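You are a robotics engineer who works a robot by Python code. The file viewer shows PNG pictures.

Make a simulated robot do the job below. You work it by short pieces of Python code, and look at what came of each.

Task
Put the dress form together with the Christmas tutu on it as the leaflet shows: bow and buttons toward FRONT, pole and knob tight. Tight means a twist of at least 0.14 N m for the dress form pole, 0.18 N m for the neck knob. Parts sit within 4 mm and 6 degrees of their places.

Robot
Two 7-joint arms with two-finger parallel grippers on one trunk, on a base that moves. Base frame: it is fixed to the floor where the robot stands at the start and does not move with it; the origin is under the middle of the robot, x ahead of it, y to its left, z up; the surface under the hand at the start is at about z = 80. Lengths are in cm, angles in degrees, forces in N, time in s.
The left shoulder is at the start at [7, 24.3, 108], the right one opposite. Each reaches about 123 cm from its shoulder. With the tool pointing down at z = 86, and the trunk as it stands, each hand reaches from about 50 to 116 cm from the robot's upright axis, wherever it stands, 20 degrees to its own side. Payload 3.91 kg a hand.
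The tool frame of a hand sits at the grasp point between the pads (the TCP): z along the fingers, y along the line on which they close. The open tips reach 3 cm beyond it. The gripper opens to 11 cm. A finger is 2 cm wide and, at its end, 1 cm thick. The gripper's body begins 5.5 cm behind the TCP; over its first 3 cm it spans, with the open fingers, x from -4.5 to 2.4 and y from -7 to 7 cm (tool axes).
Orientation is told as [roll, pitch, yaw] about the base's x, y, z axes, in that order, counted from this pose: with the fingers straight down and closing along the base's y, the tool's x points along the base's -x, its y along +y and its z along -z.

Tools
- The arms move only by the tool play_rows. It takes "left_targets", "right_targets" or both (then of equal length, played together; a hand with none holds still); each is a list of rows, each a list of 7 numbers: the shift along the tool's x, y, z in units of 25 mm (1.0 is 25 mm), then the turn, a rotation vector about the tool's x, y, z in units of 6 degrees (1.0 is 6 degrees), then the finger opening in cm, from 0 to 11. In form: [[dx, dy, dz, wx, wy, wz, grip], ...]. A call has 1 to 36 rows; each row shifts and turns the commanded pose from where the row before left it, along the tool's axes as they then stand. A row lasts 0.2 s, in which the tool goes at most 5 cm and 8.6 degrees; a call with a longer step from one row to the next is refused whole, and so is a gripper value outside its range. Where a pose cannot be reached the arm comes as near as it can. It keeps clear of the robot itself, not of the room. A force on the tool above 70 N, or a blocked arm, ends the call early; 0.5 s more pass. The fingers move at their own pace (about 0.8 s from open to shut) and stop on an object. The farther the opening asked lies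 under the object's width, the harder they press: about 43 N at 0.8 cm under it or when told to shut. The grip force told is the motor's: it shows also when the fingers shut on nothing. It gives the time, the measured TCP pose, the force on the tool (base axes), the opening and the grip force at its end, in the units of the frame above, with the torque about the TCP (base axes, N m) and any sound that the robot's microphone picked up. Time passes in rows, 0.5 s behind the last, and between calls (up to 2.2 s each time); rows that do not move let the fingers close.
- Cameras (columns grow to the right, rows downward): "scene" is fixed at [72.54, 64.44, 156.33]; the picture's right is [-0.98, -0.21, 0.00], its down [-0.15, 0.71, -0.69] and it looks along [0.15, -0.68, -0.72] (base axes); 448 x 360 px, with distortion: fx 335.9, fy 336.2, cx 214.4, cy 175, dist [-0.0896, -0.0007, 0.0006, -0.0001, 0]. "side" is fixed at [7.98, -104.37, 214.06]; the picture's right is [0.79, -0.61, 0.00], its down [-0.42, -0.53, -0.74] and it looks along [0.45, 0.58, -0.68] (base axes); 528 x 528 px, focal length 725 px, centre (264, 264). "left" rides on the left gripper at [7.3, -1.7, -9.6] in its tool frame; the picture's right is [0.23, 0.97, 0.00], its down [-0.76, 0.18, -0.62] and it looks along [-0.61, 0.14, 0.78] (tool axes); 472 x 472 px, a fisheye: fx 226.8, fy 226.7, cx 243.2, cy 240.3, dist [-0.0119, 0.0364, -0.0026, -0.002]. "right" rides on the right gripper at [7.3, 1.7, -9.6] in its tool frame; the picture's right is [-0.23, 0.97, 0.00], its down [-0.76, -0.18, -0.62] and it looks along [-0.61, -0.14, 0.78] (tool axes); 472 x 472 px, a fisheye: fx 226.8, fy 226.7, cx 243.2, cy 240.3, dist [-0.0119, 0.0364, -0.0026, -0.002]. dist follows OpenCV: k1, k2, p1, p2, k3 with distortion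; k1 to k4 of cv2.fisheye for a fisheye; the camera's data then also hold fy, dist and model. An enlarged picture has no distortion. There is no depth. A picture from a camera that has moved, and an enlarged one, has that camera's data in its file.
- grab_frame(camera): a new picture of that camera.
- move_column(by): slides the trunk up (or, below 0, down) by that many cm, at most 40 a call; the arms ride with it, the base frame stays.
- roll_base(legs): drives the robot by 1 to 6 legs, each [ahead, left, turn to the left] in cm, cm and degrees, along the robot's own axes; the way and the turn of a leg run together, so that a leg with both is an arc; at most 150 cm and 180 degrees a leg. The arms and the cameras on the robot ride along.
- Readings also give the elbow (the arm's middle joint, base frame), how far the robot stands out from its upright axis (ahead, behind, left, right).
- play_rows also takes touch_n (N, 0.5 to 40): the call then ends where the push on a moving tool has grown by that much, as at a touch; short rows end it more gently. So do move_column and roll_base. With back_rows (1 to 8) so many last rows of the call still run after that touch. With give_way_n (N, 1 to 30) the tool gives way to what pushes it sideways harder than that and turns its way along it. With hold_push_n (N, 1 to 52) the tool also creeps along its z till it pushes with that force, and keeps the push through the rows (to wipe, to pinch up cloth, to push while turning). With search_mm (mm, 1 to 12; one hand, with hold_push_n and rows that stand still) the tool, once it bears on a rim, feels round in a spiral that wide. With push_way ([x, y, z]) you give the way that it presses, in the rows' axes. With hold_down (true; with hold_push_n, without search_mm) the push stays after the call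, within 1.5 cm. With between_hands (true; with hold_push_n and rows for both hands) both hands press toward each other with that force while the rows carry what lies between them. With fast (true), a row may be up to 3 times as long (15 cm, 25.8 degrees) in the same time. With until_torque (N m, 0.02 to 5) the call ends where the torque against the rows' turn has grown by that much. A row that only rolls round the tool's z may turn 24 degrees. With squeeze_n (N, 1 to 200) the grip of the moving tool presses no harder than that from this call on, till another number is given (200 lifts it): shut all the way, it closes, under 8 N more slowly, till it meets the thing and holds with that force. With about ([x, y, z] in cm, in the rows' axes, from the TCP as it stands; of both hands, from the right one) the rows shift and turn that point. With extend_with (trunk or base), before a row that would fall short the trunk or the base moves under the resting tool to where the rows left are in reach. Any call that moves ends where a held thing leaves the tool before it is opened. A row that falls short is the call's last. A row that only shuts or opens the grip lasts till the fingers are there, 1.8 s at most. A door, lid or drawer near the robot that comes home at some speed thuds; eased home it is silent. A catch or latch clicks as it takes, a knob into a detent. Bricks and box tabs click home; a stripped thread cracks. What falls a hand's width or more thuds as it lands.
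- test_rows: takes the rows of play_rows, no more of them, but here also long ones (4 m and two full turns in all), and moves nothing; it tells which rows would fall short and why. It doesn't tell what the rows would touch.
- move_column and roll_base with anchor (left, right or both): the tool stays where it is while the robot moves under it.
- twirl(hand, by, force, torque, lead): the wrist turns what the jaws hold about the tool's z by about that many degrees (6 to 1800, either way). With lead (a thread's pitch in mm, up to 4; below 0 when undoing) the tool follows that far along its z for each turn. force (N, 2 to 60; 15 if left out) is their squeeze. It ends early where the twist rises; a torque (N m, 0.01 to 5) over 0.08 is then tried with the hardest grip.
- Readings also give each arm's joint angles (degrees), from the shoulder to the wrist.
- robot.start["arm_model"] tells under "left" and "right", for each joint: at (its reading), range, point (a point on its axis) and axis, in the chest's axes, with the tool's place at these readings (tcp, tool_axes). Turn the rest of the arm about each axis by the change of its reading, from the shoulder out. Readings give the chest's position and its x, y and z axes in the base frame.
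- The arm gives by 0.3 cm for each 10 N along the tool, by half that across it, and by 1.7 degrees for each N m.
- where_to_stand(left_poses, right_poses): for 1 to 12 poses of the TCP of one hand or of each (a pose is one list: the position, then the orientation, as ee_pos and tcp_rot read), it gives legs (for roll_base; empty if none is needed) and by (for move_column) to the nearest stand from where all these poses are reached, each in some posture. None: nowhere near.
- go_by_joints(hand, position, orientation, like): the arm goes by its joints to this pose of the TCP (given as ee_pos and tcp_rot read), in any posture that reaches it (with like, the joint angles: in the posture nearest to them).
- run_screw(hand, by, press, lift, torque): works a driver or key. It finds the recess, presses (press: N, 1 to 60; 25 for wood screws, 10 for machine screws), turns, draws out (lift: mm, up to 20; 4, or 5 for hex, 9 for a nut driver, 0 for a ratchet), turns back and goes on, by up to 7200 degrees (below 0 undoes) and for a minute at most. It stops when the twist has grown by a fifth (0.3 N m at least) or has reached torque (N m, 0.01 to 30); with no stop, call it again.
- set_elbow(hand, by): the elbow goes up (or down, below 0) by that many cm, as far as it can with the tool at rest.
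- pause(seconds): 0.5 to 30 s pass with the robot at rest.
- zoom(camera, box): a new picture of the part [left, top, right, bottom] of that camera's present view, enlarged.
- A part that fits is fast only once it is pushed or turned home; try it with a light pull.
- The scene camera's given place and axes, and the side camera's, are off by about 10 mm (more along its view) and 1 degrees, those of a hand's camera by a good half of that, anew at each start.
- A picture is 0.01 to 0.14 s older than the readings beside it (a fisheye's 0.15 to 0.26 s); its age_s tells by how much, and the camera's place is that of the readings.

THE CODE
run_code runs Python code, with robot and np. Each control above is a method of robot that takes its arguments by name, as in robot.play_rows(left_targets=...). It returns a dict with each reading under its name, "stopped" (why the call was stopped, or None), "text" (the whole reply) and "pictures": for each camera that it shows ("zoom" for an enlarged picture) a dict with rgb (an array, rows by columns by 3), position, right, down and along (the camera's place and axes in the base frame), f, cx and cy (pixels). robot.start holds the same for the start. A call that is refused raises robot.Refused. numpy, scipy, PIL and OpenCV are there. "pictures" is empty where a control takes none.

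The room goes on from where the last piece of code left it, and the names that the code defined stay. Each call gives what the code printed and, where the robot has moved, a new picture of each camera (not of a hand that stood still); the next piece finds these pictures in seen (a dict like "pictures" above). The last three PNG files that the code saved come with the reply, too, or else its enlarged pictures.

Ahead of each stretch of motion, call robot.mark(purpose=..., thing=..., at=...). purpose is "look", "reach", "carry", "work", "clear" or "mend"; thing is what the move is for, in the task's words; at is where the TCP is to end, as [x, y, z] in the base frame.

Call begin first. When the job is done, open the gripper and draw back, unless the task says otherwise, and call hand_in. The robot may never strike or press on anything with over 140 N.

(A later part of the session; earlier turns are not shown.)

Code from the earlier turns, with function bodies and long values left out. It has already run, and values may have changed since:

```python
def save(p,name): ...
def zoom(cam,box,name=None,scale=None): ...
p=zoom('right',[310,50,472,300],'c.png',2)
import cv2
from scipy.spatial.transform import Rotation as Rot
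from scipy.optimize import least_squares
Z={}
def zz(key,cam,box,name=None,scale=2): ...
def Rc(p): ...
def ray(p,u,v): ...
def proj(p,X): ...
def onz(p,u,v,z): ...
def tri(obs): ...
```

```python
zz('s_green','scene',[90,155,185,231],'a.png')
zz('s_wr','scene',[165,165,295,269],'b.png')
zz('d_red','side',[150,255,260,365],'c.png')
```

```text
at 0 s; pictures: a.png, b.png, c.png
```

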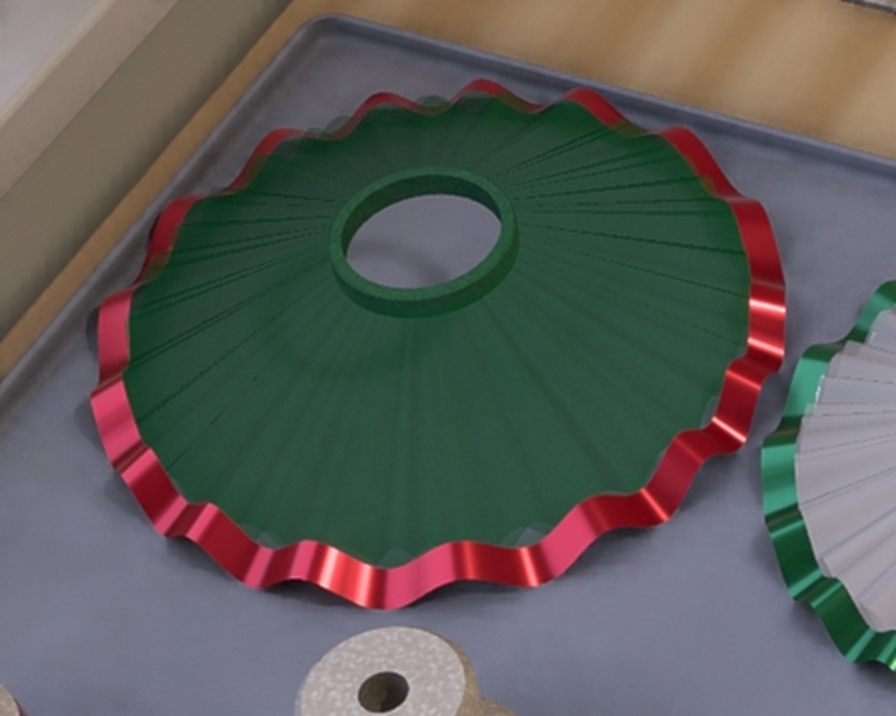

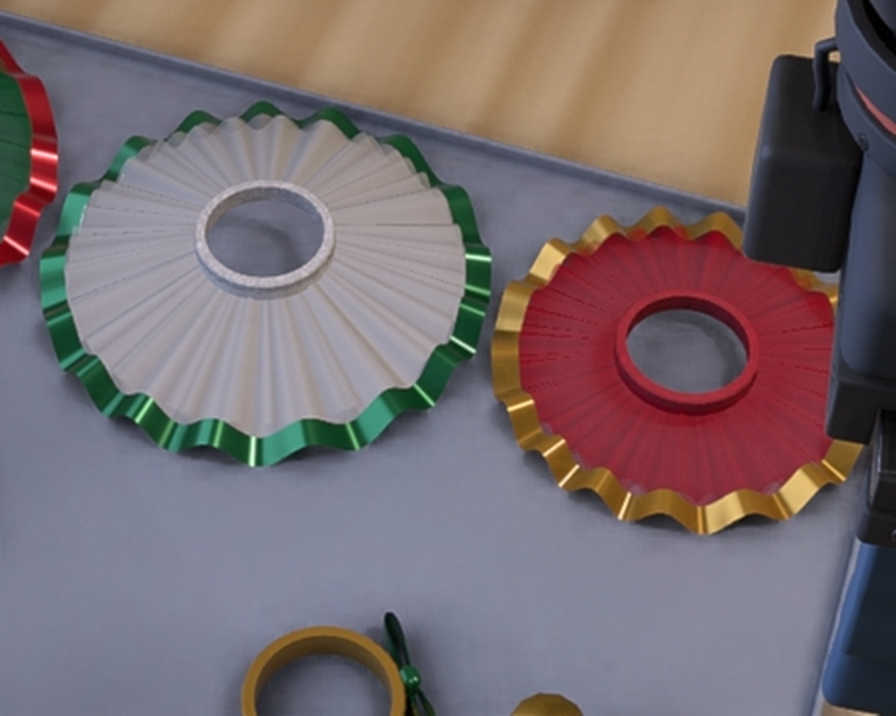

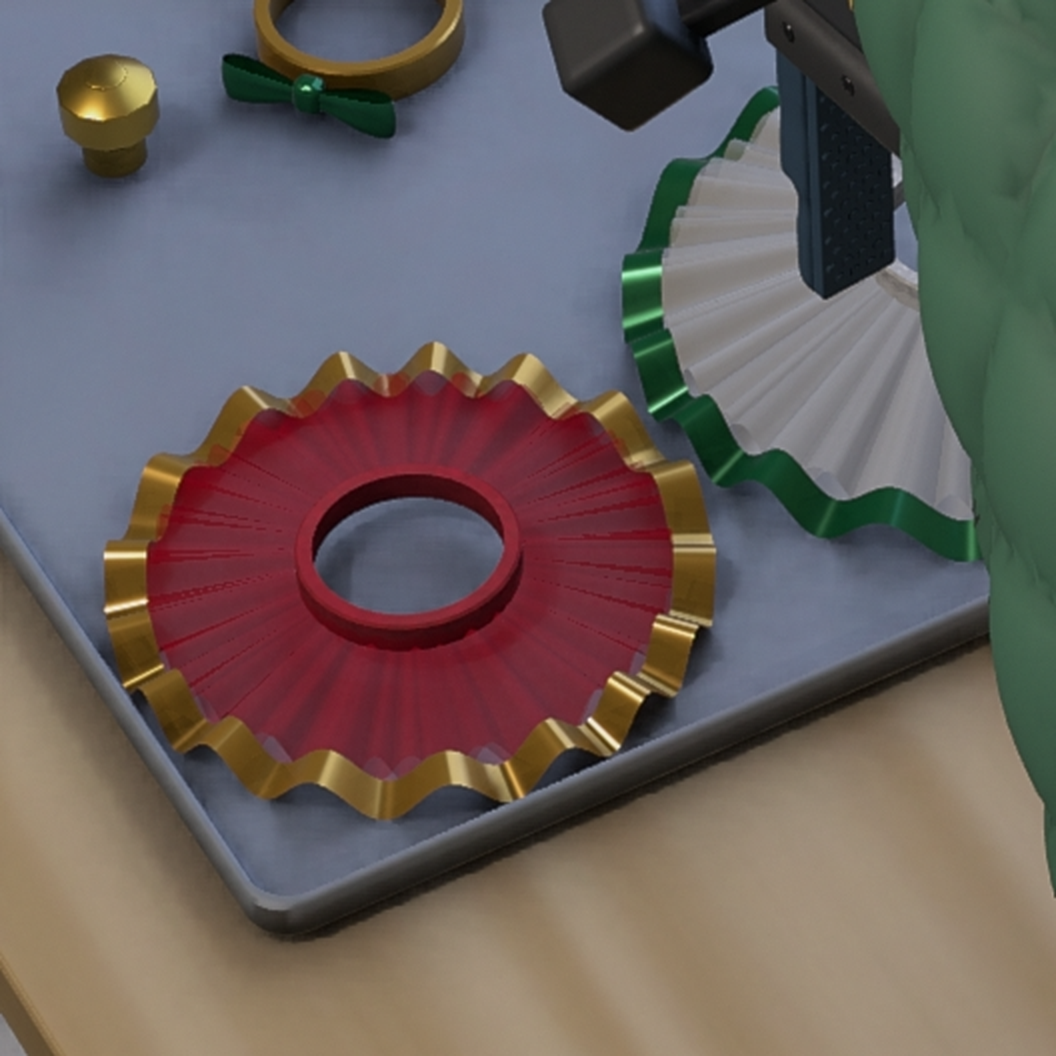

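```python
zz('s_pole','scene',[85,245,205,315]);zz('s_bod','scene',[55,210,165,275]);zz('s_small','scene',[190,245,275,325])
zz('r_base','right',[165,135,280,250]);zz('l_small','left',[150,130,280,310]);zz('r_tray','right',[310,50,472,300])
zz('l_red','left',[70,80,170,180],'a.png')
zz('r_red','right',[325,55,425,245],'b.png')
zz('l_base','left',[0,125,70,215],'c.png')
F={
'hole':[('s_base',441,293),('r_base',491,562),('r_tray',117,722)],
'lab_a':[('s_base',595,427),('r_base',568,331)],
'lab_b':[('s_base',676,444),('r_base',556,233)],
'lab_c':[('s_base',720,330),('r_base',333,254)],
'lab_d':[('s_base',643,314),('r_base',353,352)],
'cap':[('s_small',618,549),('l_small',640,161),('d_small',307,423),('r_tray',835,412)],
'knob':[('s_small',553,218),('d_small',538,457)],
'sash':[('s_small',267,193),('l_small',402,389),('d_small',790,390),('r_tray',633,604)],
'bowknot':[('s_small',377,167),('l_small',368,320),('d_small',739,478)],
'hip':[('s_bod',620,244),('l_small',306,822),('r_tray',571,820)],
'bod':[('s_bod',181,256),('d_far',221,112),('r_tray',549,885)],
'ptop':[('s_pole',799,484),('l_small',600,490),('d_small',687,175)],
'pbot':[('s_pole',77,228),('l_small',458,840)],
'green':[('s_green',422,234),('d_far',545,642)],
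'white':[('s_wr',265,233),('r_tray',407,722)],
'red':[('s_wr',686,347),('d_red',409,547),('r_tray',449,520)],
}
for k,o in F.items():
    print(k,*tri([(Z[a],u,v) for a,u,v in o]))
```

```text
hole [ 82.576 -28.391  79.854] [1.27, 0.72, 0.55]
lab_a [ 77.418 -24.984  78.259] [0.82, 0.82]
lab_b [ 75.095 -24.699  78.205] [0.73, 0.73]
lab_c [ 74.443 -30.316  77.757] [0.74, 0.74]
lab_d [ 76.759 -30.555  77.892] [0.88, 0.88]
cap [70.502 32.026 80.681] [0.56, 0.82, 0.99, 0.54]
knob [73.87  25.156 83.649] [0.25, 0.25]
sash [81.859 24.171 81.208] [0.64, 0.79, 1.02, 0.61]
bowknot [78.889 22.642 81.372] [0.77, 0.9, 0.44]
hip [103.498  21.969  87.625] [0.65, 0.26, 0.41]
bod [116.811  25.598  87.929] [0.73, 0.97, 1.04]
ptop [84.405 33.55  82.273] [0.55, 0.85, 0.53]
pbot [111.126  30.005  81.397] [0.38, 0.38]
green [110.117   4.3    85.356] [0.75, 0.75]
white [89.208  4.314 81.744] [0.52, 0.52]
red [71.     5.832 80.964] [0.46, 1.11, 1.05]
at 0 s; pictures: a.png, b.png, c.png
```

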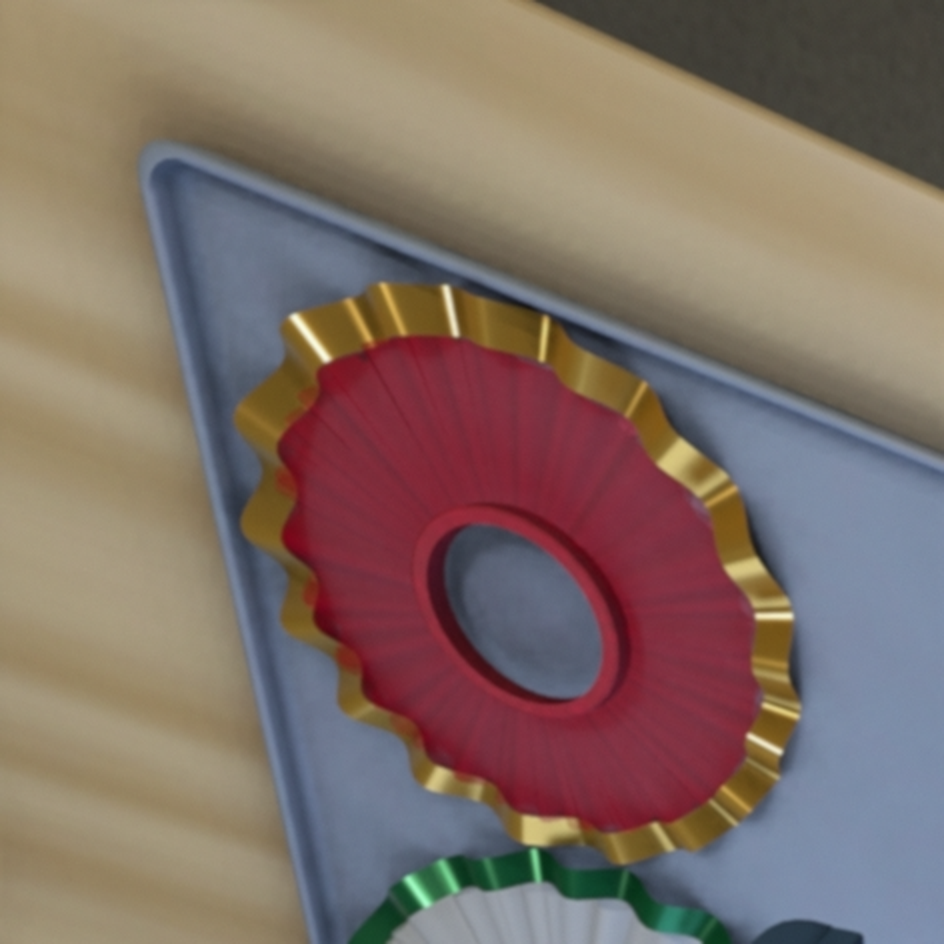

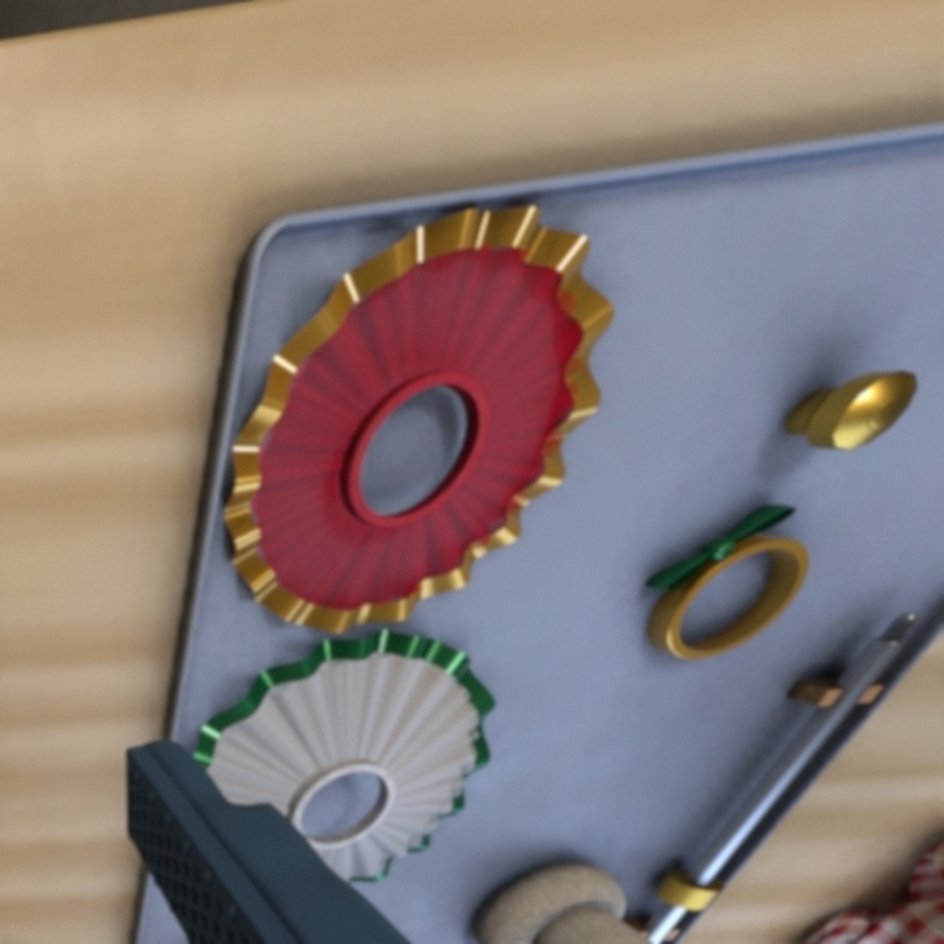

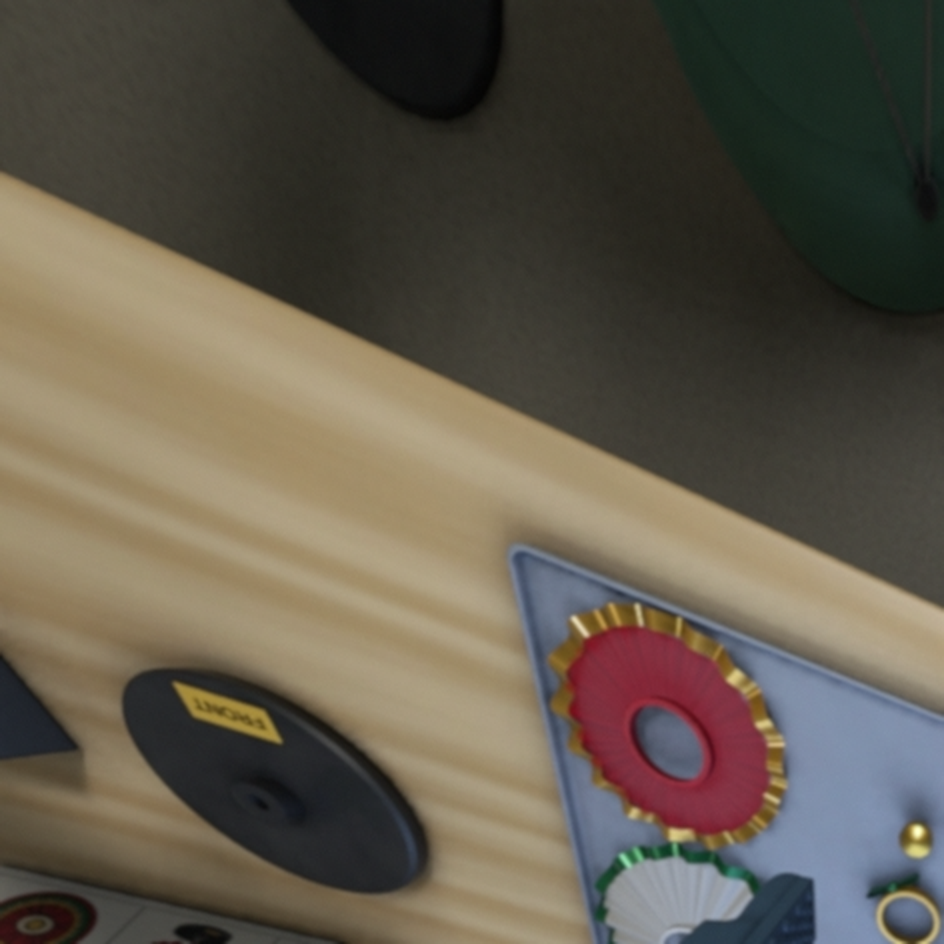

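```python
zz('d_lf','side',[75,140,145,210],'a.png')
zz('s_rf','scene',[255,50,325,106],'b.png')
zz('s_lf','scene',[255,210,335,274],'c.png')
```

```text
at 0 s; pictures: a.png, b.png, c.png
```

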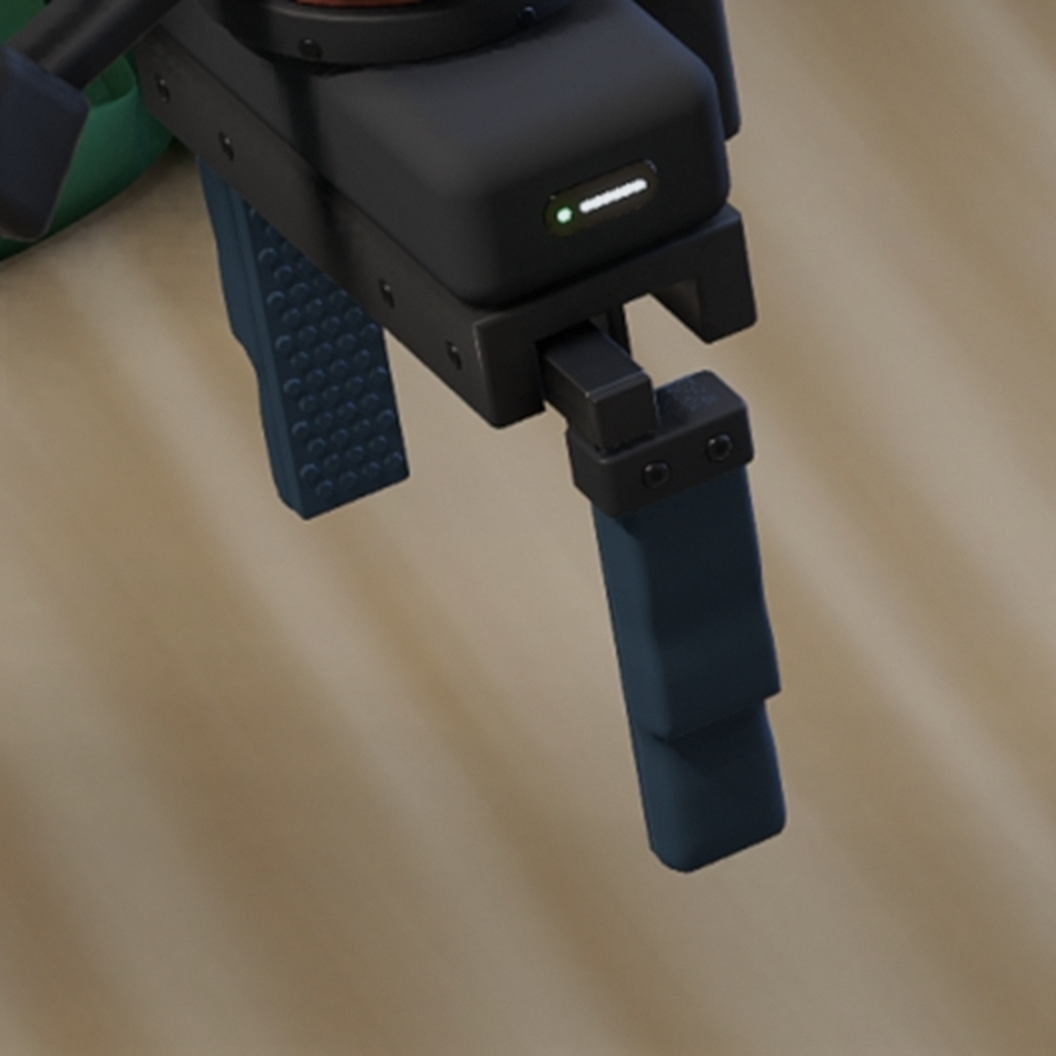

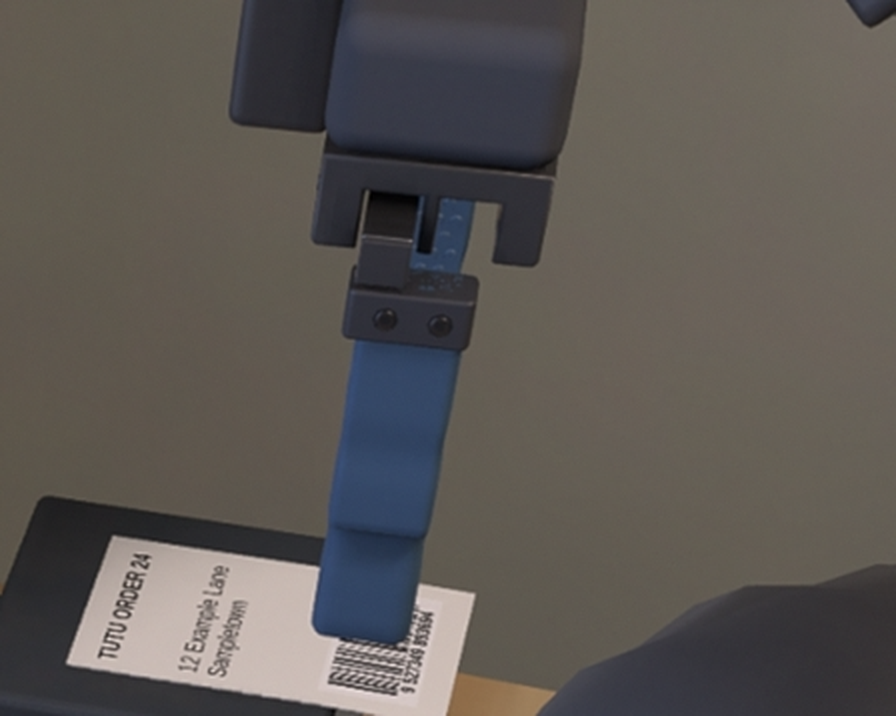

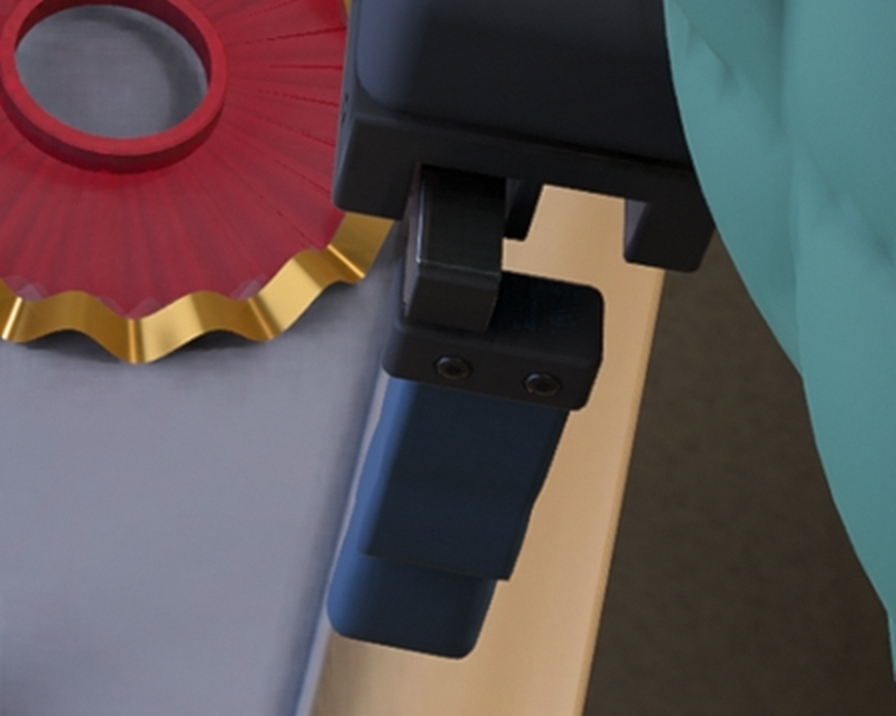

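```python
zz('d_rf','side',[195,225,265,295],'a.png')
zz('r_fing','right',[110,130,370,290],'b.png')
zz('l_fing','left',[110,130,370,290],'c.png')
```

```text
at 0 s; pictures: a.png, b.png, c.png
```

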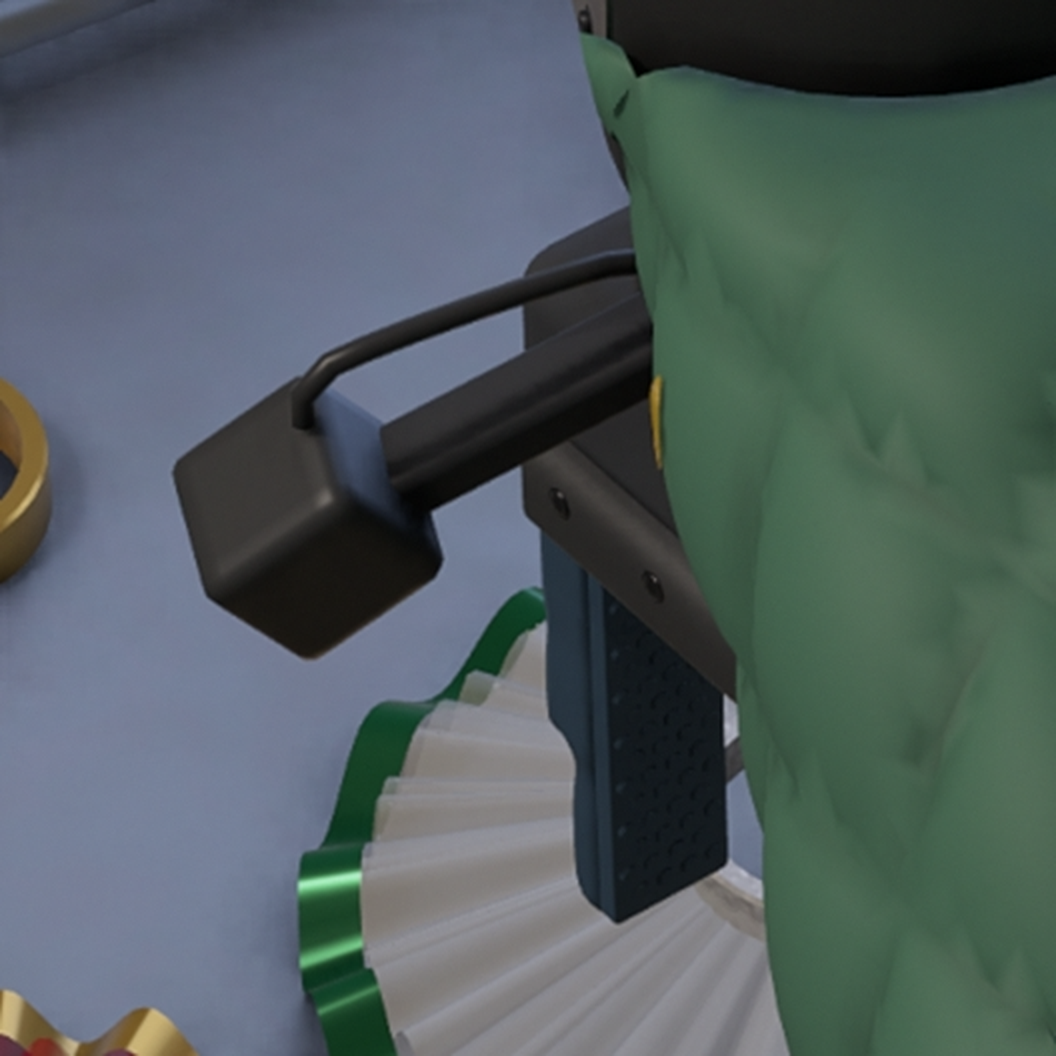

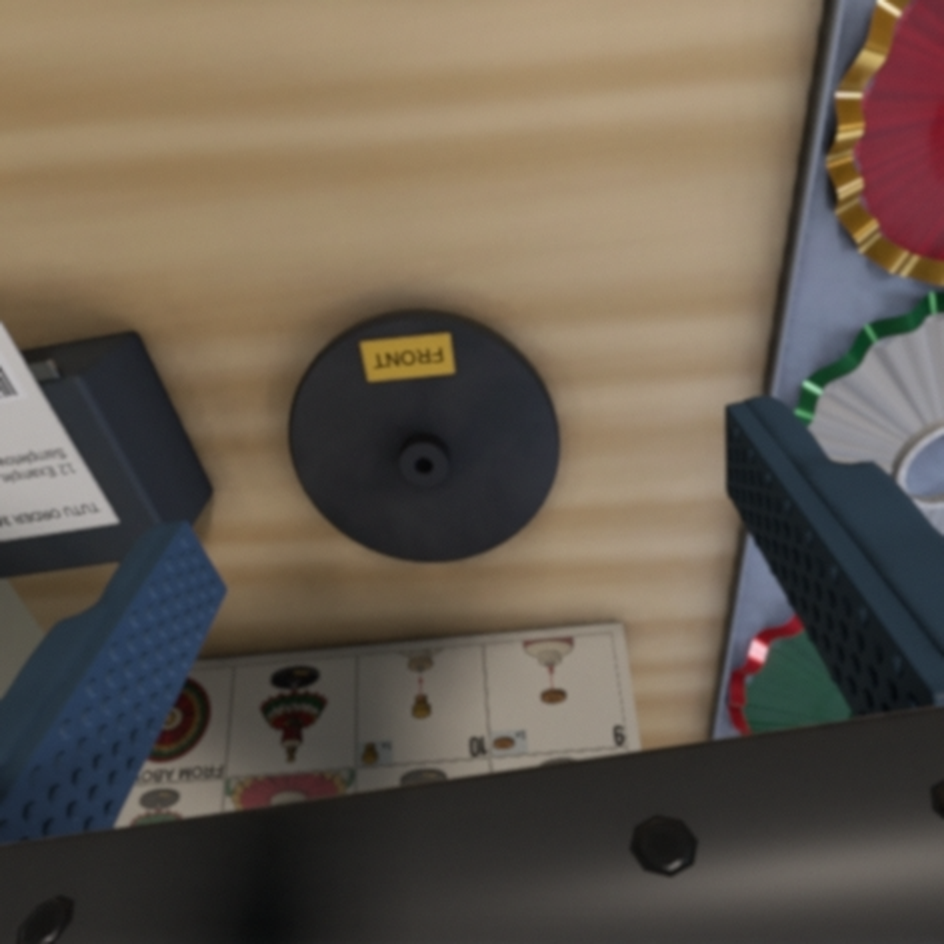

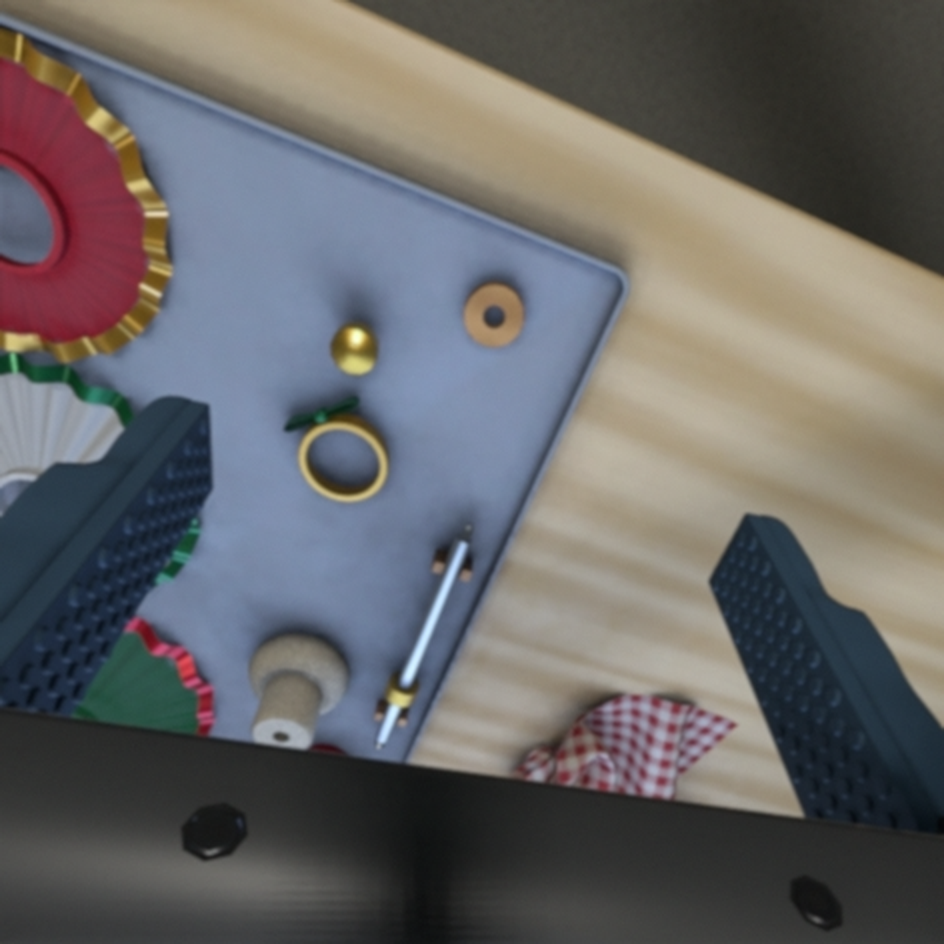

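```python
R0=np.diag([-1.,1,-1])
def Rtool(rpy): return Rot.from_euler('xyz',rpy,degrees=True).as_matrix()@R0
def rpy_of(R): return Rot.from_matrix(R@R0.T).as_euler('xyz',degrees=True)
ST=robot.start
def pose(r,h): return np.array(r[h+'_ee_pos'],float),Rtool(r[h+'_tcp_rot'])
def tw(r,h,q):
    P,R=pose(r,h); return P+R@np.array(q,float)
for key,h in [('r_fing','right'),('l_fing','left'),('d_lf','left'),('d_rf','right'),('s_rf','right'),('s_lf','left')]:
    print(key,[ (q,proj(Z[key],tw(ST,h,q)).round(0).tolist()) for q in [(1,5.5,3),(-1,5.5,3),(1,-5.5,3),(-1,-5.5,3)]])
for h in ['left','right']:
    P,R=pose(ST,h); p=ST['pictures'][h]
    print(h,R.T@(p['position']-P), Rc(p)@R)
```

```text
r_fing [((1, 5.5, 3), [750.0, 403.0]), ((-1, 5.5, 3), [749.0, 489.0]), ((1, -5.5, 3), [238.0, 511.0]), ((-1, -5.5, 3), [276.0, 580.0])]
l_fing [((1, 5.5, 3), [742.0, 513.0]), ((-1, 5.5, 3), [704.0, 583.0]), ((1, -5.5, 3), [233.0, 405.0]), ((-1, -5.5, 3), [233.0, 491.0])]
d_lf [((1, 5.5, 3), [332.0, 572.0]), ((-1, 5.5, 3), [442.0, 528.0]), ((1, -5.5, 3), [670.0, 898.0]), ((-1, -5.5, 3), [782.0, 850.0])]
d_rf [((1, 5.5, 3), [633.0, 996.0]), ((-1, 5.5, 3), [748.0, 934.0]), ((1, -5.5, 3), [1125.0, 1455.0]), ((-1, -5.5, 3), [1242.0, 1388.0])]
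s_rf [((1, 5.5, 3), [408.0, 534.0]), ((-1, 5.5, 3), [315.0, 523.0]), ((1, -5.5, 3), [437.0, 283.0]), ((-1, -5.5, 3), [352.0, 275.0])]
s_lf [((1, 5.5, 3), [497.0, 531.0]), ((-1, 5.5, 3), [356.0, 505.0]), ((1, -5.5, 3), [522.0, -56.0]), ((-1, -5.5, 3), [398.0, -76.0])]
left [ 7.407 -1.82  -9.607] [[ 0.228  0.974  0.   ]
 [-0.761  0.179 -0.624]
 [-0.607  0.142  0.782]]
right [ 7.414  1.65  -9.594] [[-0.228  0.974  0.   ]
 [-0.76  -0.177 -0.625]
 [-0.609 -0.143  0.78 ]]
at 0 s; pictures: none, as the robot has not moved
```

```python
F['hole']+=[('l_base',261,802),('r_fing',424,465)]
F['lab_a']+=[('l_base',283,744)];F['lab_b']+=[('l_base',265,710)];F['lab_c']+=[('l_base',173,681)];F['lab_d']+=[('l_base',191,717)]
F['red']=[('s_wr',686,347),('d_red',409,547),('r_red',418,446),('l_red',514,610)]
F['white']=[('s_wr',265,233),('r_red',342,803)]
F['sash']=[('s_small',267,193),('l_small',402,389),('d_small',790,390),('r_red',737,598)]
F['bowknot']+=[('r_red',720,548)]
F['ptop']+=[('r_red',913,614)]
F['trayRN']=[('d_red',262,905),('r_red',268,226),('l_red',152,152)]
F['trayLN']=[('d_small',74,345),('l_small',845,97)]
F['boxlab1']=[('s_rf',66,664),('r_fing',119,523)]
# finger observations: key,hand,sx,sy,u,v
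FO=[('r_fing','right',1,1,727,407),('r_fing','right',-1,1,727,490),('r_fing','right',1,-1,190,522),('r_fing','right',-1,-1,228,588),
('l_fing','left',1,1,748,514),('l_fing','left',-1,1,709,581),('l_fing','left',1,-1,209,404),('l_fing','left',-1,-1,213,486),
('d_lf','left',1,1,305,520),('d_lf','left',-1,1,409,477),('d_lf','left',1,-1,651,852),('d_rf','right',1,1,616,923),('d_rf','right',-1,1,728,866)]
# outer tip middle seen by scene
FO2=[('s_rf','right',357,640),('s_lf','left',398,650)]
for k in Z: Z[k]['state']=ST
CAMS=['scene','side','left','right']
COR={c:np.zeros(6) for c in CAMS}
def corr(p,cor=None):
    c=(cor or COR)[p['cam']]; q=dict(p); R=Rc(p)
    q['position']=np.array(p['position'],float)+R.T@c[:3]
    R2=Rot.from_rotvec(np.radians(c[3:])).as_matrix()@R
    q['right'],q['down'],q['along']=R2
    return q
EXTRA=[]
def BA(verbose=True):
    global COR,PT,FG
    names=list(F)
    X0=[tri([(corr(Z[a]),u,v) for a,u,v in F[k]])[0] for k in names]
    rays={}
    def un(x):
        cor={c:x[6*i:6*i+6] for i,c in enumerate(CAMS)}
        return cor,x[24:27],dict(zip(names,x[27:].reshape(-1,3)))
    def res(x,det=False):
        cor,g,P=un(x); out=[];D=[]
        Q={}
        def q(a):
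            if a not in Q: Q[a]=corr(Z[a],cor)
            return Q[a]
        for k in names:
            for a,u,v in F[k]:
                e=proj(q(a),P[k])-[u,v]; out+=list(e/2.5); D.append((k,a,e.round(1)))
        for a,h,sx,sy,u,v in FO:
            st=Z[a]['state']; op=st[h+'_opening']
            e=proj(q(a),tw(st,h,(sx*g[0],sy*(op/2+g[1]),g[2])))-[u,v]; out+=list(e/3); D.append((h,a,e.round(1)))
        for a,h,u,v in FO2:
            e=proj(q(a),tw(Z[a]['state'],h,(0,6.35+g[1],g[2]-.1)))-[u,v]; out+=list(e/7); D.append((h,a,e.round(1)))
        for c in CAMS:
            s=(np.array([.7,.7,1.3,.8,.8,.8]) if c in('scene','side') else np.array([.35,.35,.5,.5,.5,.5]))
            out+=list(cor[c]/s)
        out+=[(g[0]-1)/.05,g[1]/.1,(g[2]-3)/.15]
        zl=[P['lab_'+c][2] for c in 'abcd']; out+=list((np.array(zl)-np.mean(zl))/.02)
        out+=[(P['ptop'][2]-P['pbot'][2])/.05,(P['trayRN'][2]-P['trayLN'][2])/.1]
        for f in EXTRA: out+=list(f(P,q))
        if det: return D
        return np.array(out)
    x0=np.concatenate([COR[c] for c in CAMS]+[[1,0,3]]+X0)
    s=least_squares(res,x0,loss='soft_l1',f_scale=1.5)
    COR,FG,PT=un(s.x)
    if verbose:
        print('cost',s.cost,'fg',FG)
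        for c in CAMS: print(c,COR[c])
        for k in names: print(k,PT[k])
        print([d for d in res(s.x,True) if np.abs(d[2]).max()>4])
BA()
```

```text
cost 25.945603591774645 fg [0.956 0.12  2.952]
scene [ 0.414 -0.071 -0.365 -1.034  0.191  0.642]
side [-0.236 -0.212 -0.581  0.415 -0.186 -0.423]
left [ 0.332 -0.024  0.351  0.221  0.693 -0.401]
right [ 0.686 -0.089  0.505 -0.336 -0.285 -0.287]
hole [ 81.688 -26.921  83.116]
lab_a [ 76.967 -23.729  82.001]
lab_b [ 74.769 -23.448  82.004]
lab_c [ 74.106 -28.426  82.005]
lab_d [ 76.295 -28.734  82.006]
cap [70.379 31.192 81.357]
knob [73.512 23.511 83.811]
sash [81.606 23.418 81.785]
bowknot [78.773 21.69  81.363]
hip [102.928  21.521  88.43 ]
bod [116.417  24.787  88.027]
ptop [84.305 32.599 82.241]
pbot [110.714  29.387  82.236]
green [110.101   2.717  85.372]
white [88.631  3.908 83.591]
red [70.583  4.71  82.244]
trayRN [61.389 -2.543 81.446]
trayLN [66.694 37.93  81.519]
boxlab1 [ 78.909 -43.604  87.759]
[('trayRN', 'd_red', array([ 4.3, -1.3])), ('trayLN', 'l_small', array([0.2, 4.5]))]
at 0 s; pictures: none, as the robot has not moved
```

```python
def C(k): return corr(Z[k])
def rad(k,cen,pts,z=None):
    z=cen[2] if z is None else z
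    return [round(float(np.linalg.norm(onz(C(k),u,v,z)[:2]-cen[:2])),2) for u,v in pts]
def axis_rz(k,cen,u,v):
    # silhouette point: nearest approach of the ray to the vertical axis -> (radius, z)
    o,d=ray(C(k),u,v); t=((cen[:2]-o[:2])@d[:2])/(d[:2]@d[:2]); X=o+t*d
    return round(float(np.linalg.norm(X[:2]-cen[:2])),2),round(float(X[2]),2)
def z_at_r(k,cen,u,v,r):
    o,d=ray(C(k),u,v); a=d[:2]@d[:2]; b=2*(o[:2]-cen[:2])@d[:2]; c=(o[:2]-cen[:2])@(o[:2]-cen[:2])-r*r
    t=(-b-np.sqrt(max(b*b-4*a*c,0)))/(2*a); return round(float((o+t*d)[2]),2)
c=PT['hole']
print('boss r',rad('r_base',c,[(430,560),(553,560),(491,505),(491,617)]),'hole r',rad('r_base',c,[(468,562),(514,562)]))
print('base r',rad('r_base',c,[(153,490),(832,510),(505,803)],81.9),'base bottom',z_at_r('s_base',c,450,575,8.5))
c=PT['cap'];print('cap',rad('s_small',c,[(550,553),(687,553),(612,485)]),'hole',rad('s_small',c,[(593,549),(644,549)]),'bot',z_at_r('d_small',c,310,484,1.8),z_at_r('s_small',c,618,628,1.8))
c=PT['knob'];print('knob',[axis_rz('d_small',c,*q) for q in [(488,478),(590,476),(492,505),(592,503),(514,543),(579,541)]],z_at_r('d_small',c,546,562,.9),z_at_r('d_small',c,543,535,1.45),z_at_r('d_small',c,541,504,1.45))
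c=PT['sash'];print('sash out',rad('d_small',c,[(686,395),(894,390),(795,319)]),'in',rad('d_small',c,[(703,392),(878,388)]),'bot',z_at_r('s_small',c,268,308,2.9))
print('bow ends',tri([(C('s_small'),351,84),(C('d_small'),828,490)]),tri([(C('s_small'),408,250),(C('d_small'),655,443)]))
for n,k,o,i in [('green','d_far',[(440,648),(649,645),(548,571)],[(456,645),(634,643)]),('white','s_wr',[(196,240),(335,228)],[(206,238),(324,228)]),('red','d_red',[(296,555),(522,545),(412,465)],[(313,552),(505,543)])]:
    print(n,rad(k,PT[n],o),rad(k,PT[n],i))
print('green ring bottom',z_at_r('d_far',PT['green'],548,731,2.95),'red',z_at_r('d_red',PT['red'],410,650,2.95),'white',z_at_r('s_wr',PT['white'],268,298,2.95))
print('green rim',[axis_rz('d_far',PT['green'],932,760)],[axis_rz('s_green',PT['green'],*q) for q in [(91,400),(787,320)]])
print('white rim',[axis_rz('s_wr',PT['white'],*q) for q in [(39,280),(491,275)]],'red',[axis_rz('d_red',PT['red'],*q) for q in [(104,590),(716,570)]])
c=PT['hip'];print('hip top',rad('s_bod',c,[(551,255),(690,235),(630,189),(615,302)]),'hole',rad('s_bod',c,[(598,246),(642,242)]),[axis_rz('s_bod',c,*q) for q in [(546,270),(697,228),(570,350),(718,310),(524,385),(786,350)]])
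c=PT['bod'];print('bod neck',rad('d_far',c,[(178,113),(264,112)]),'hole',rad('d_far',c,[(198,113),(244,112)]),[axis_rz('d_far',c,*q) for q in [(178,150),(264,148),(124,180),(316,165),(120,205),(319,185),(308,255),(295,315)]])
print('pole',[onz(C('s_pole'),u,v,82.24) for u,v in [(77,228),(106,236),(262,291),(318,316),(757,472),(799,484)]])
print('pole d',np.linalg.norm(onz(C('s_pole'),562,385,82.24)-onz(C('s_pole'),550,418,82.24)),'collar',np.linalg.norm(onz(C('s_pole'),312,265,82.24)-onz(C('s_pole'),278,344,82.24)))
print('leaflet', tri([(C('r_fing'),622,624)]+[(corr(dict(ST['pictures']['scene'],cam='scene')),185,155)]))
```

```text
boss r [1.49, 1.51, 1.52, 1.52] hole r [0.56, 0.56]
base r [8.38, 8.42, 8.13] base bottom 80.52
cap [1.8, 1.79, 1.73] hole [0.67, 0.67] bot 80.69 80.74
knob [(1.44, 83.31), (1.34, 82.87), (1.43, 82.28), (1.3, 81.85), (0.98, 80.74), (0.81, 80.48)] 80.67 82.22 83.39
sash out [2.91, 2.98, 3.05] in [2.44, 2.52] bot 80.57
bow ends (array([80.105, 19.358, 81.728]), [0.07, 0.07]) (array([77.455, 24.136, 81.594]), [0.07, 0.07])
green [2.97, 2.93, 3.11] [2.5, 2.51]
white [2.95, 2.9] [2.53, 2.44]
red [2.85, 3.03, 3.02] [2.41, 2.59]
green ring bottom 84.67 red 81.55 white 82.97
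green rim [(11.12, 82.57)] [(11.06, 83.16), (11.12, 79.26)]
white rim [(9.61, 82.78), (9.51, 82.2)] red [(7.85, 82.43), (8.03, 80.69)]
hip top [2.14, 2.17, 2.16, 2.18] hole [0.69, 0.68] [(2.35, 88.47), (2.4, 88.17), (2.43, 84.07), (2.39, 83.61), (4.12, 83.33), (4.24, 80.51)]
bod neck [1.3, 1.3] hole [0.69, 0.69] [(1.28, 86.62), (1.32, 86.74), (2.91, 85.48), (2.91, 86.16), (3.03, 84.52), (3.01, 85.41), (2.74, 82.7), (2.4, 80.35)]
pole [array([110.694,  29.443,  82.24 ]), array([109.591,  29.501,  82.24 ]), array([103.567,  30.214,  82.24 ]), array([101.378,  30.64 ,  82.24 ]), array([85.683, 32.527, 82.24 ]), array([84.282, 32.607, 82.24 ])]
pole d 1.1563485674583498 collar 2.9241382884555036
leaflet (array([100.181, -16.394,  80.279]), [0.21, 0.21])
at 0 s; pictures: none, as the robot has not moved
```

```python
c=PT['bod']
for r in (2.6,2.9,3.1):
    out=[]
    for u,v in [(217,392),(231,414),(244,435)]:
        z=z_at_r('s_bod',c,u,v,r); X=onz(C('s_bod'),u,v,z); out.append((round(z,2),round(np.degrees(np.arctan2(*(X-c)[1::-1])),1)))
    print(r,out)
def fit_ell(P):
    e=cv2.fitEllipse((np.array(P)[:,:2]*100).astype(np.float32)); return np.array(e[0])/100,np.array(e[1])/200,e[2]
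for z in (85.6,85.9,86.2):
    print(z,fit_ell([onz(C('s_bod'),u,v,z) for u,v in [(87,325),(100,352),(150,370),(220,361),(280,325),(312,278),(305,245),(262,224),(100,288)]]),
      fit_ell([onz(C('d_far'),u,v,z) for u,v in [(124,180),(140,215),(205,239),(280,217),(316,165),(300,123),(272,106),(150,133)]]))
c=PT['hip']
print('hip left view',[axis_rz('l_small',c,*q) for q in [(255,715),(412,730),(260,815),(362,790)]],'right',[axis_rz('r_tray',c,*q) for q in [(495,810),(565,763)]])
sc=corr(dict(ST['pictures']['scene'],cam='scene')); sd=corr(dict(ST['pictures']['side'],cam='side'))
for n,a,b in [('leaf TL',(137,80),(394,212)),('leaf TR',(190,29),(527,321)),('leaf BL',(185,155),(334,312)),('leaf BR',(224,95),(448,429))]:
    print(n,tri([(sc,*a),(sd,*b)]))
print('box',[onz(sd,u,v,87.7) for u,v in [(356,397),(391,432),(352,459)]])
print('table front',[onz(sd,u,v,80.5) for u,v in [(12,148),(165,380),(262,526)]],'back',[onz(sd,u,v,80.5) for u,v in [(300,165),(365,235)]])
AM=ST['arm_model']
def fk(h,q,chest=None,full=False):
    m=AM[h]; T=np.eye(4); pts=[]
    for i in range(7):
        a=np.array(m['axis'][i],float);a/=np.linalg.norm(a);p=np.array(m['point'][i],float)
        pts.append(T[:3,:3]@p+T[:3,3])
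        Ri=Rot.from_rotvec(a*np.radians(q[i]-m['at'][i])).as_matrix(); Ti=np.eye(4);Ti[:3,:3]=Ri;Ti[:3,3]=p-Ri@p
        T=T@Ti
    P=T[:3,:3]@np.array(m['tcp'])+T[:3,3]; R=T[:3,:3]@np.array(m['tool_axes']).T
    cp,cR=chest if chest is not None else (np.array(ST['chest position']),np.array(ST['chest axes']).T)
    if full: return cp+cR@P,cR@R,np.array([cp+cR@x for x in pts])
    return cp+cR@P,cR@R
for h in ('left','right'): 
    P,R=fk(h,ST[h+'_joint angles']); print(P,rpy_of(R))
zz('d_lcam','side',[55,95,145,185],'a.png')
```

```text
2.6 [(84.12, np.float64(119.5)), (82.79, np.float64(121.1)), (81.5, np.float64(122.4))]
2.9 [(84.52, np.float64(121.5)), (83.2, np.float64(123.0)), (81.91, np.float64(124.2))]
3.1 [(84.78, np.float64(122.7)), (83.46, np.float64(124.0)), (82.18, np.float64(125.1))]
85.6 (array([116.581,  24.619]), array([2.781, 3.488]), 122.4863510131836) (array([116.7  ,  25.078]), array([2.786, 3.557]), 117.94029235839844)
85.9 (array([116.393,  24.787]), array([2.769, 3.473]), 122.4865951538086) (array([116.446,  24.776]), array([2.779, 3.549]), 117.94044494628906)
86.2 (array([116.205,  24.956]), array([2.758, 3.458]), 122.48653411865234) (array([116.193,  24.475]), array([2.773, 3.541]), 117.94021606445312)
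hip left view [(4.12, 82.81), (4.1, 81.0), (2.17, 88.69), (2.28, 85.71)] right [(4.34, 82.68), (4.27, 82.52)]
leaf TL (array([114.528, -18.179, 106.364]), [0.27, 0.27])
leaf TR (array([109.907, -59.46 , 106.459]), [0.41, 0.41])
leaf BL (array([ 99.95 , -16.157,  80.488]), [0.34, 0.34])
leaf BR (array([ 95.364, -57.413,  80.085]), [0.21, 0.21])
box [array([ 81.401, -42.388,  87.7  ]), array([ 80.911, -53.272,  87.7  ]), array([ 70.276, -52.892,  87.7  ])]
table front [array([ 66.753, 104.289,  80.5  ]), array([54.312, -7.81 , 80.5  ]), array([ 49.761, -49.895,  80.5  ])] back [array([134.398,  37.934,  80.5  ]), array([126.629,   0.444,  80.5  ])]
[ 64.936  29.733 113.196] [ 0.039 -0.484  0.023]
[ 69.865 -21.337 111.14 ] [-0.064 -0.469 -0.083]
at 0 s; pictures: a.png
```

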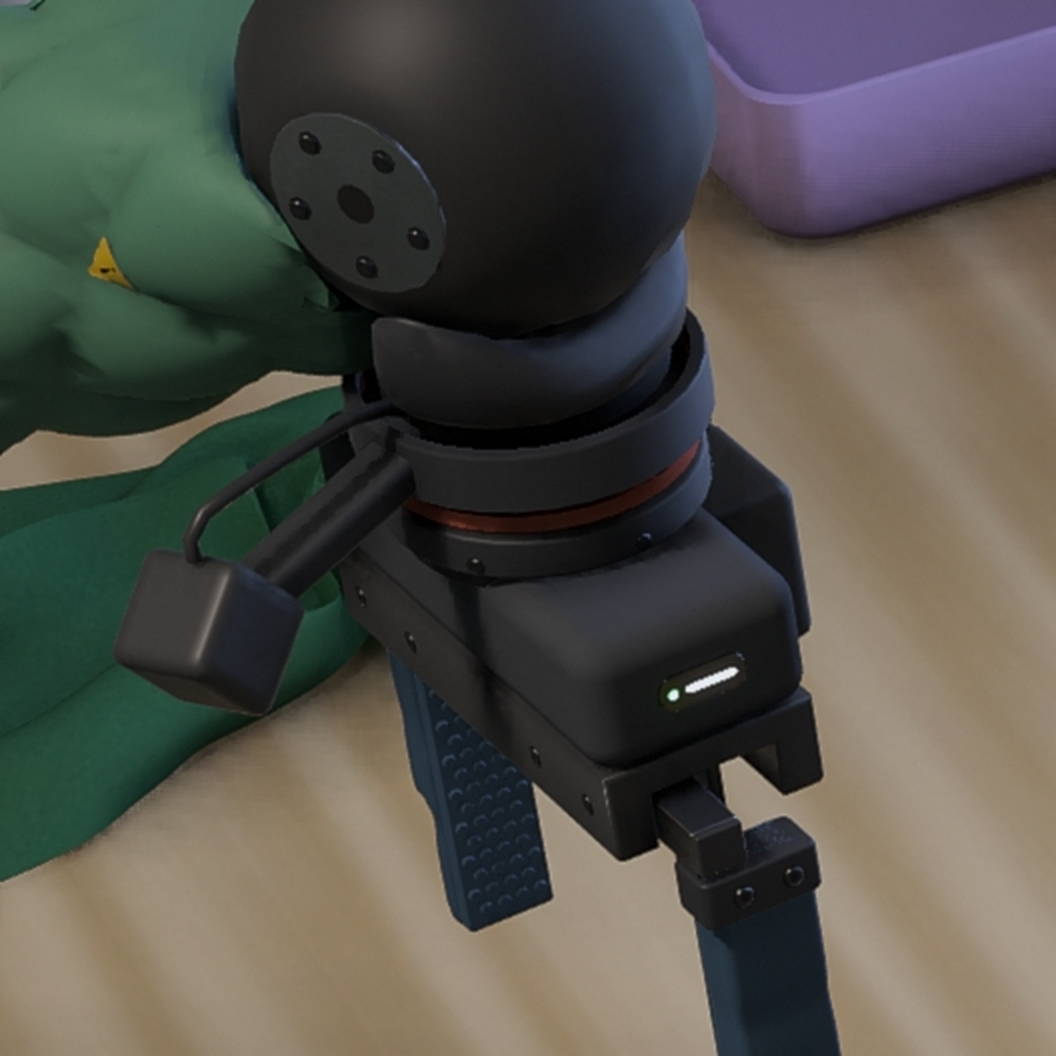

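```python
from scipy.interpolate import CubicSpline, PchipInterpolator
from scipy.spatial.transform import Slerp, RotationSpline
def Rg(az,t,top=True):
    a,t=np.radians([az,t]); h=np.array([np.cos(a),np.sin(a),0]); up=np.array([0,0,1.])
    z=np.sin(t)*h-np.cos(t)*up; x=np.cos(t)*h+np.sin(t)*up
    if not top: x=-x
    return np.column_stack([x,np.cross(z,x),z])
LAST=ST
CMD={h:pose(ST,h)+(11.,) for h in('left','right')}
def rows_from(P,R,poses):
    rows=[]
    for P2,R2,g in poses:
        d=R.T@(P2-P)/2.5; w=np.degrees(Rot.from_matrix(R.T@R2).as_rotvec())/6
        rows.append([float(x) for x in (*d,*w,g)]); P,R=P2,R2
    return rows
def test(h,poses):
    P,R,g=CMD[h]
    r=robot.test_rows(**{h+'_targets':rows_from(P,R,[(np.array(p[0],float),p[1],5.) for p in poses])})
    print(r['text']); return r
HOLE=PT['hole'].copy()
pd=(PT['pbot']-PT['ptop']);pd[2]=0;pd/=np.linalg.norm(pd); paz=np.degrees(np.arctan2(pd[1],pd[0]));print(paz)
G=PT['ptop']+pd*13.5
for az2 in (-70,-45,-30):
  for al in (0,15):
    print('---',az2,al)
    r=test('left',[(G+[0,0,10],Rg(paz,al,False)),(G+[0,0,2],Rg(paz,al,False)),(G+[0,0,15],Rg(paz,al,False)),((82,-22,103),Rg(az2,90-al)),((81.7,-26.9,96),Rg(az2,90-al))])
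print(r.keys())
r=test('right',[((78,-28,116),Rg(0,0,False)),((81.7,-26.9,107),Rg(0,0,False))])
```

```text
-6.934516203116777
--- -70 0
every row is in reach
--- -70 15
every row is in reach
--- -45 0
every row is in reach
--- -45 15
left hand would fall short: row 4, 5 (row 4: the arm would meet the other arm; short by 0.7 cm and 2.0 degrees; another posture of the arm reaches the last pose; with extend_with the robot looks for a place from which the rows are in reach)
--- -30 0
every row is in reach
--- -30 15
left hand would fall short: row 4, 5 (row 4: the arm would meet the other arm; short by 3.3 cm and 9.0 degrees; another posture of the arm reaches the last pose; with extend_with the robot looks for a place from which the rows are in reach)
dict_keys(['stopped', 'text', 'left hand would fall short', 'pictures'])
every row is in reach
at 0 s; pictures: scene, side
```

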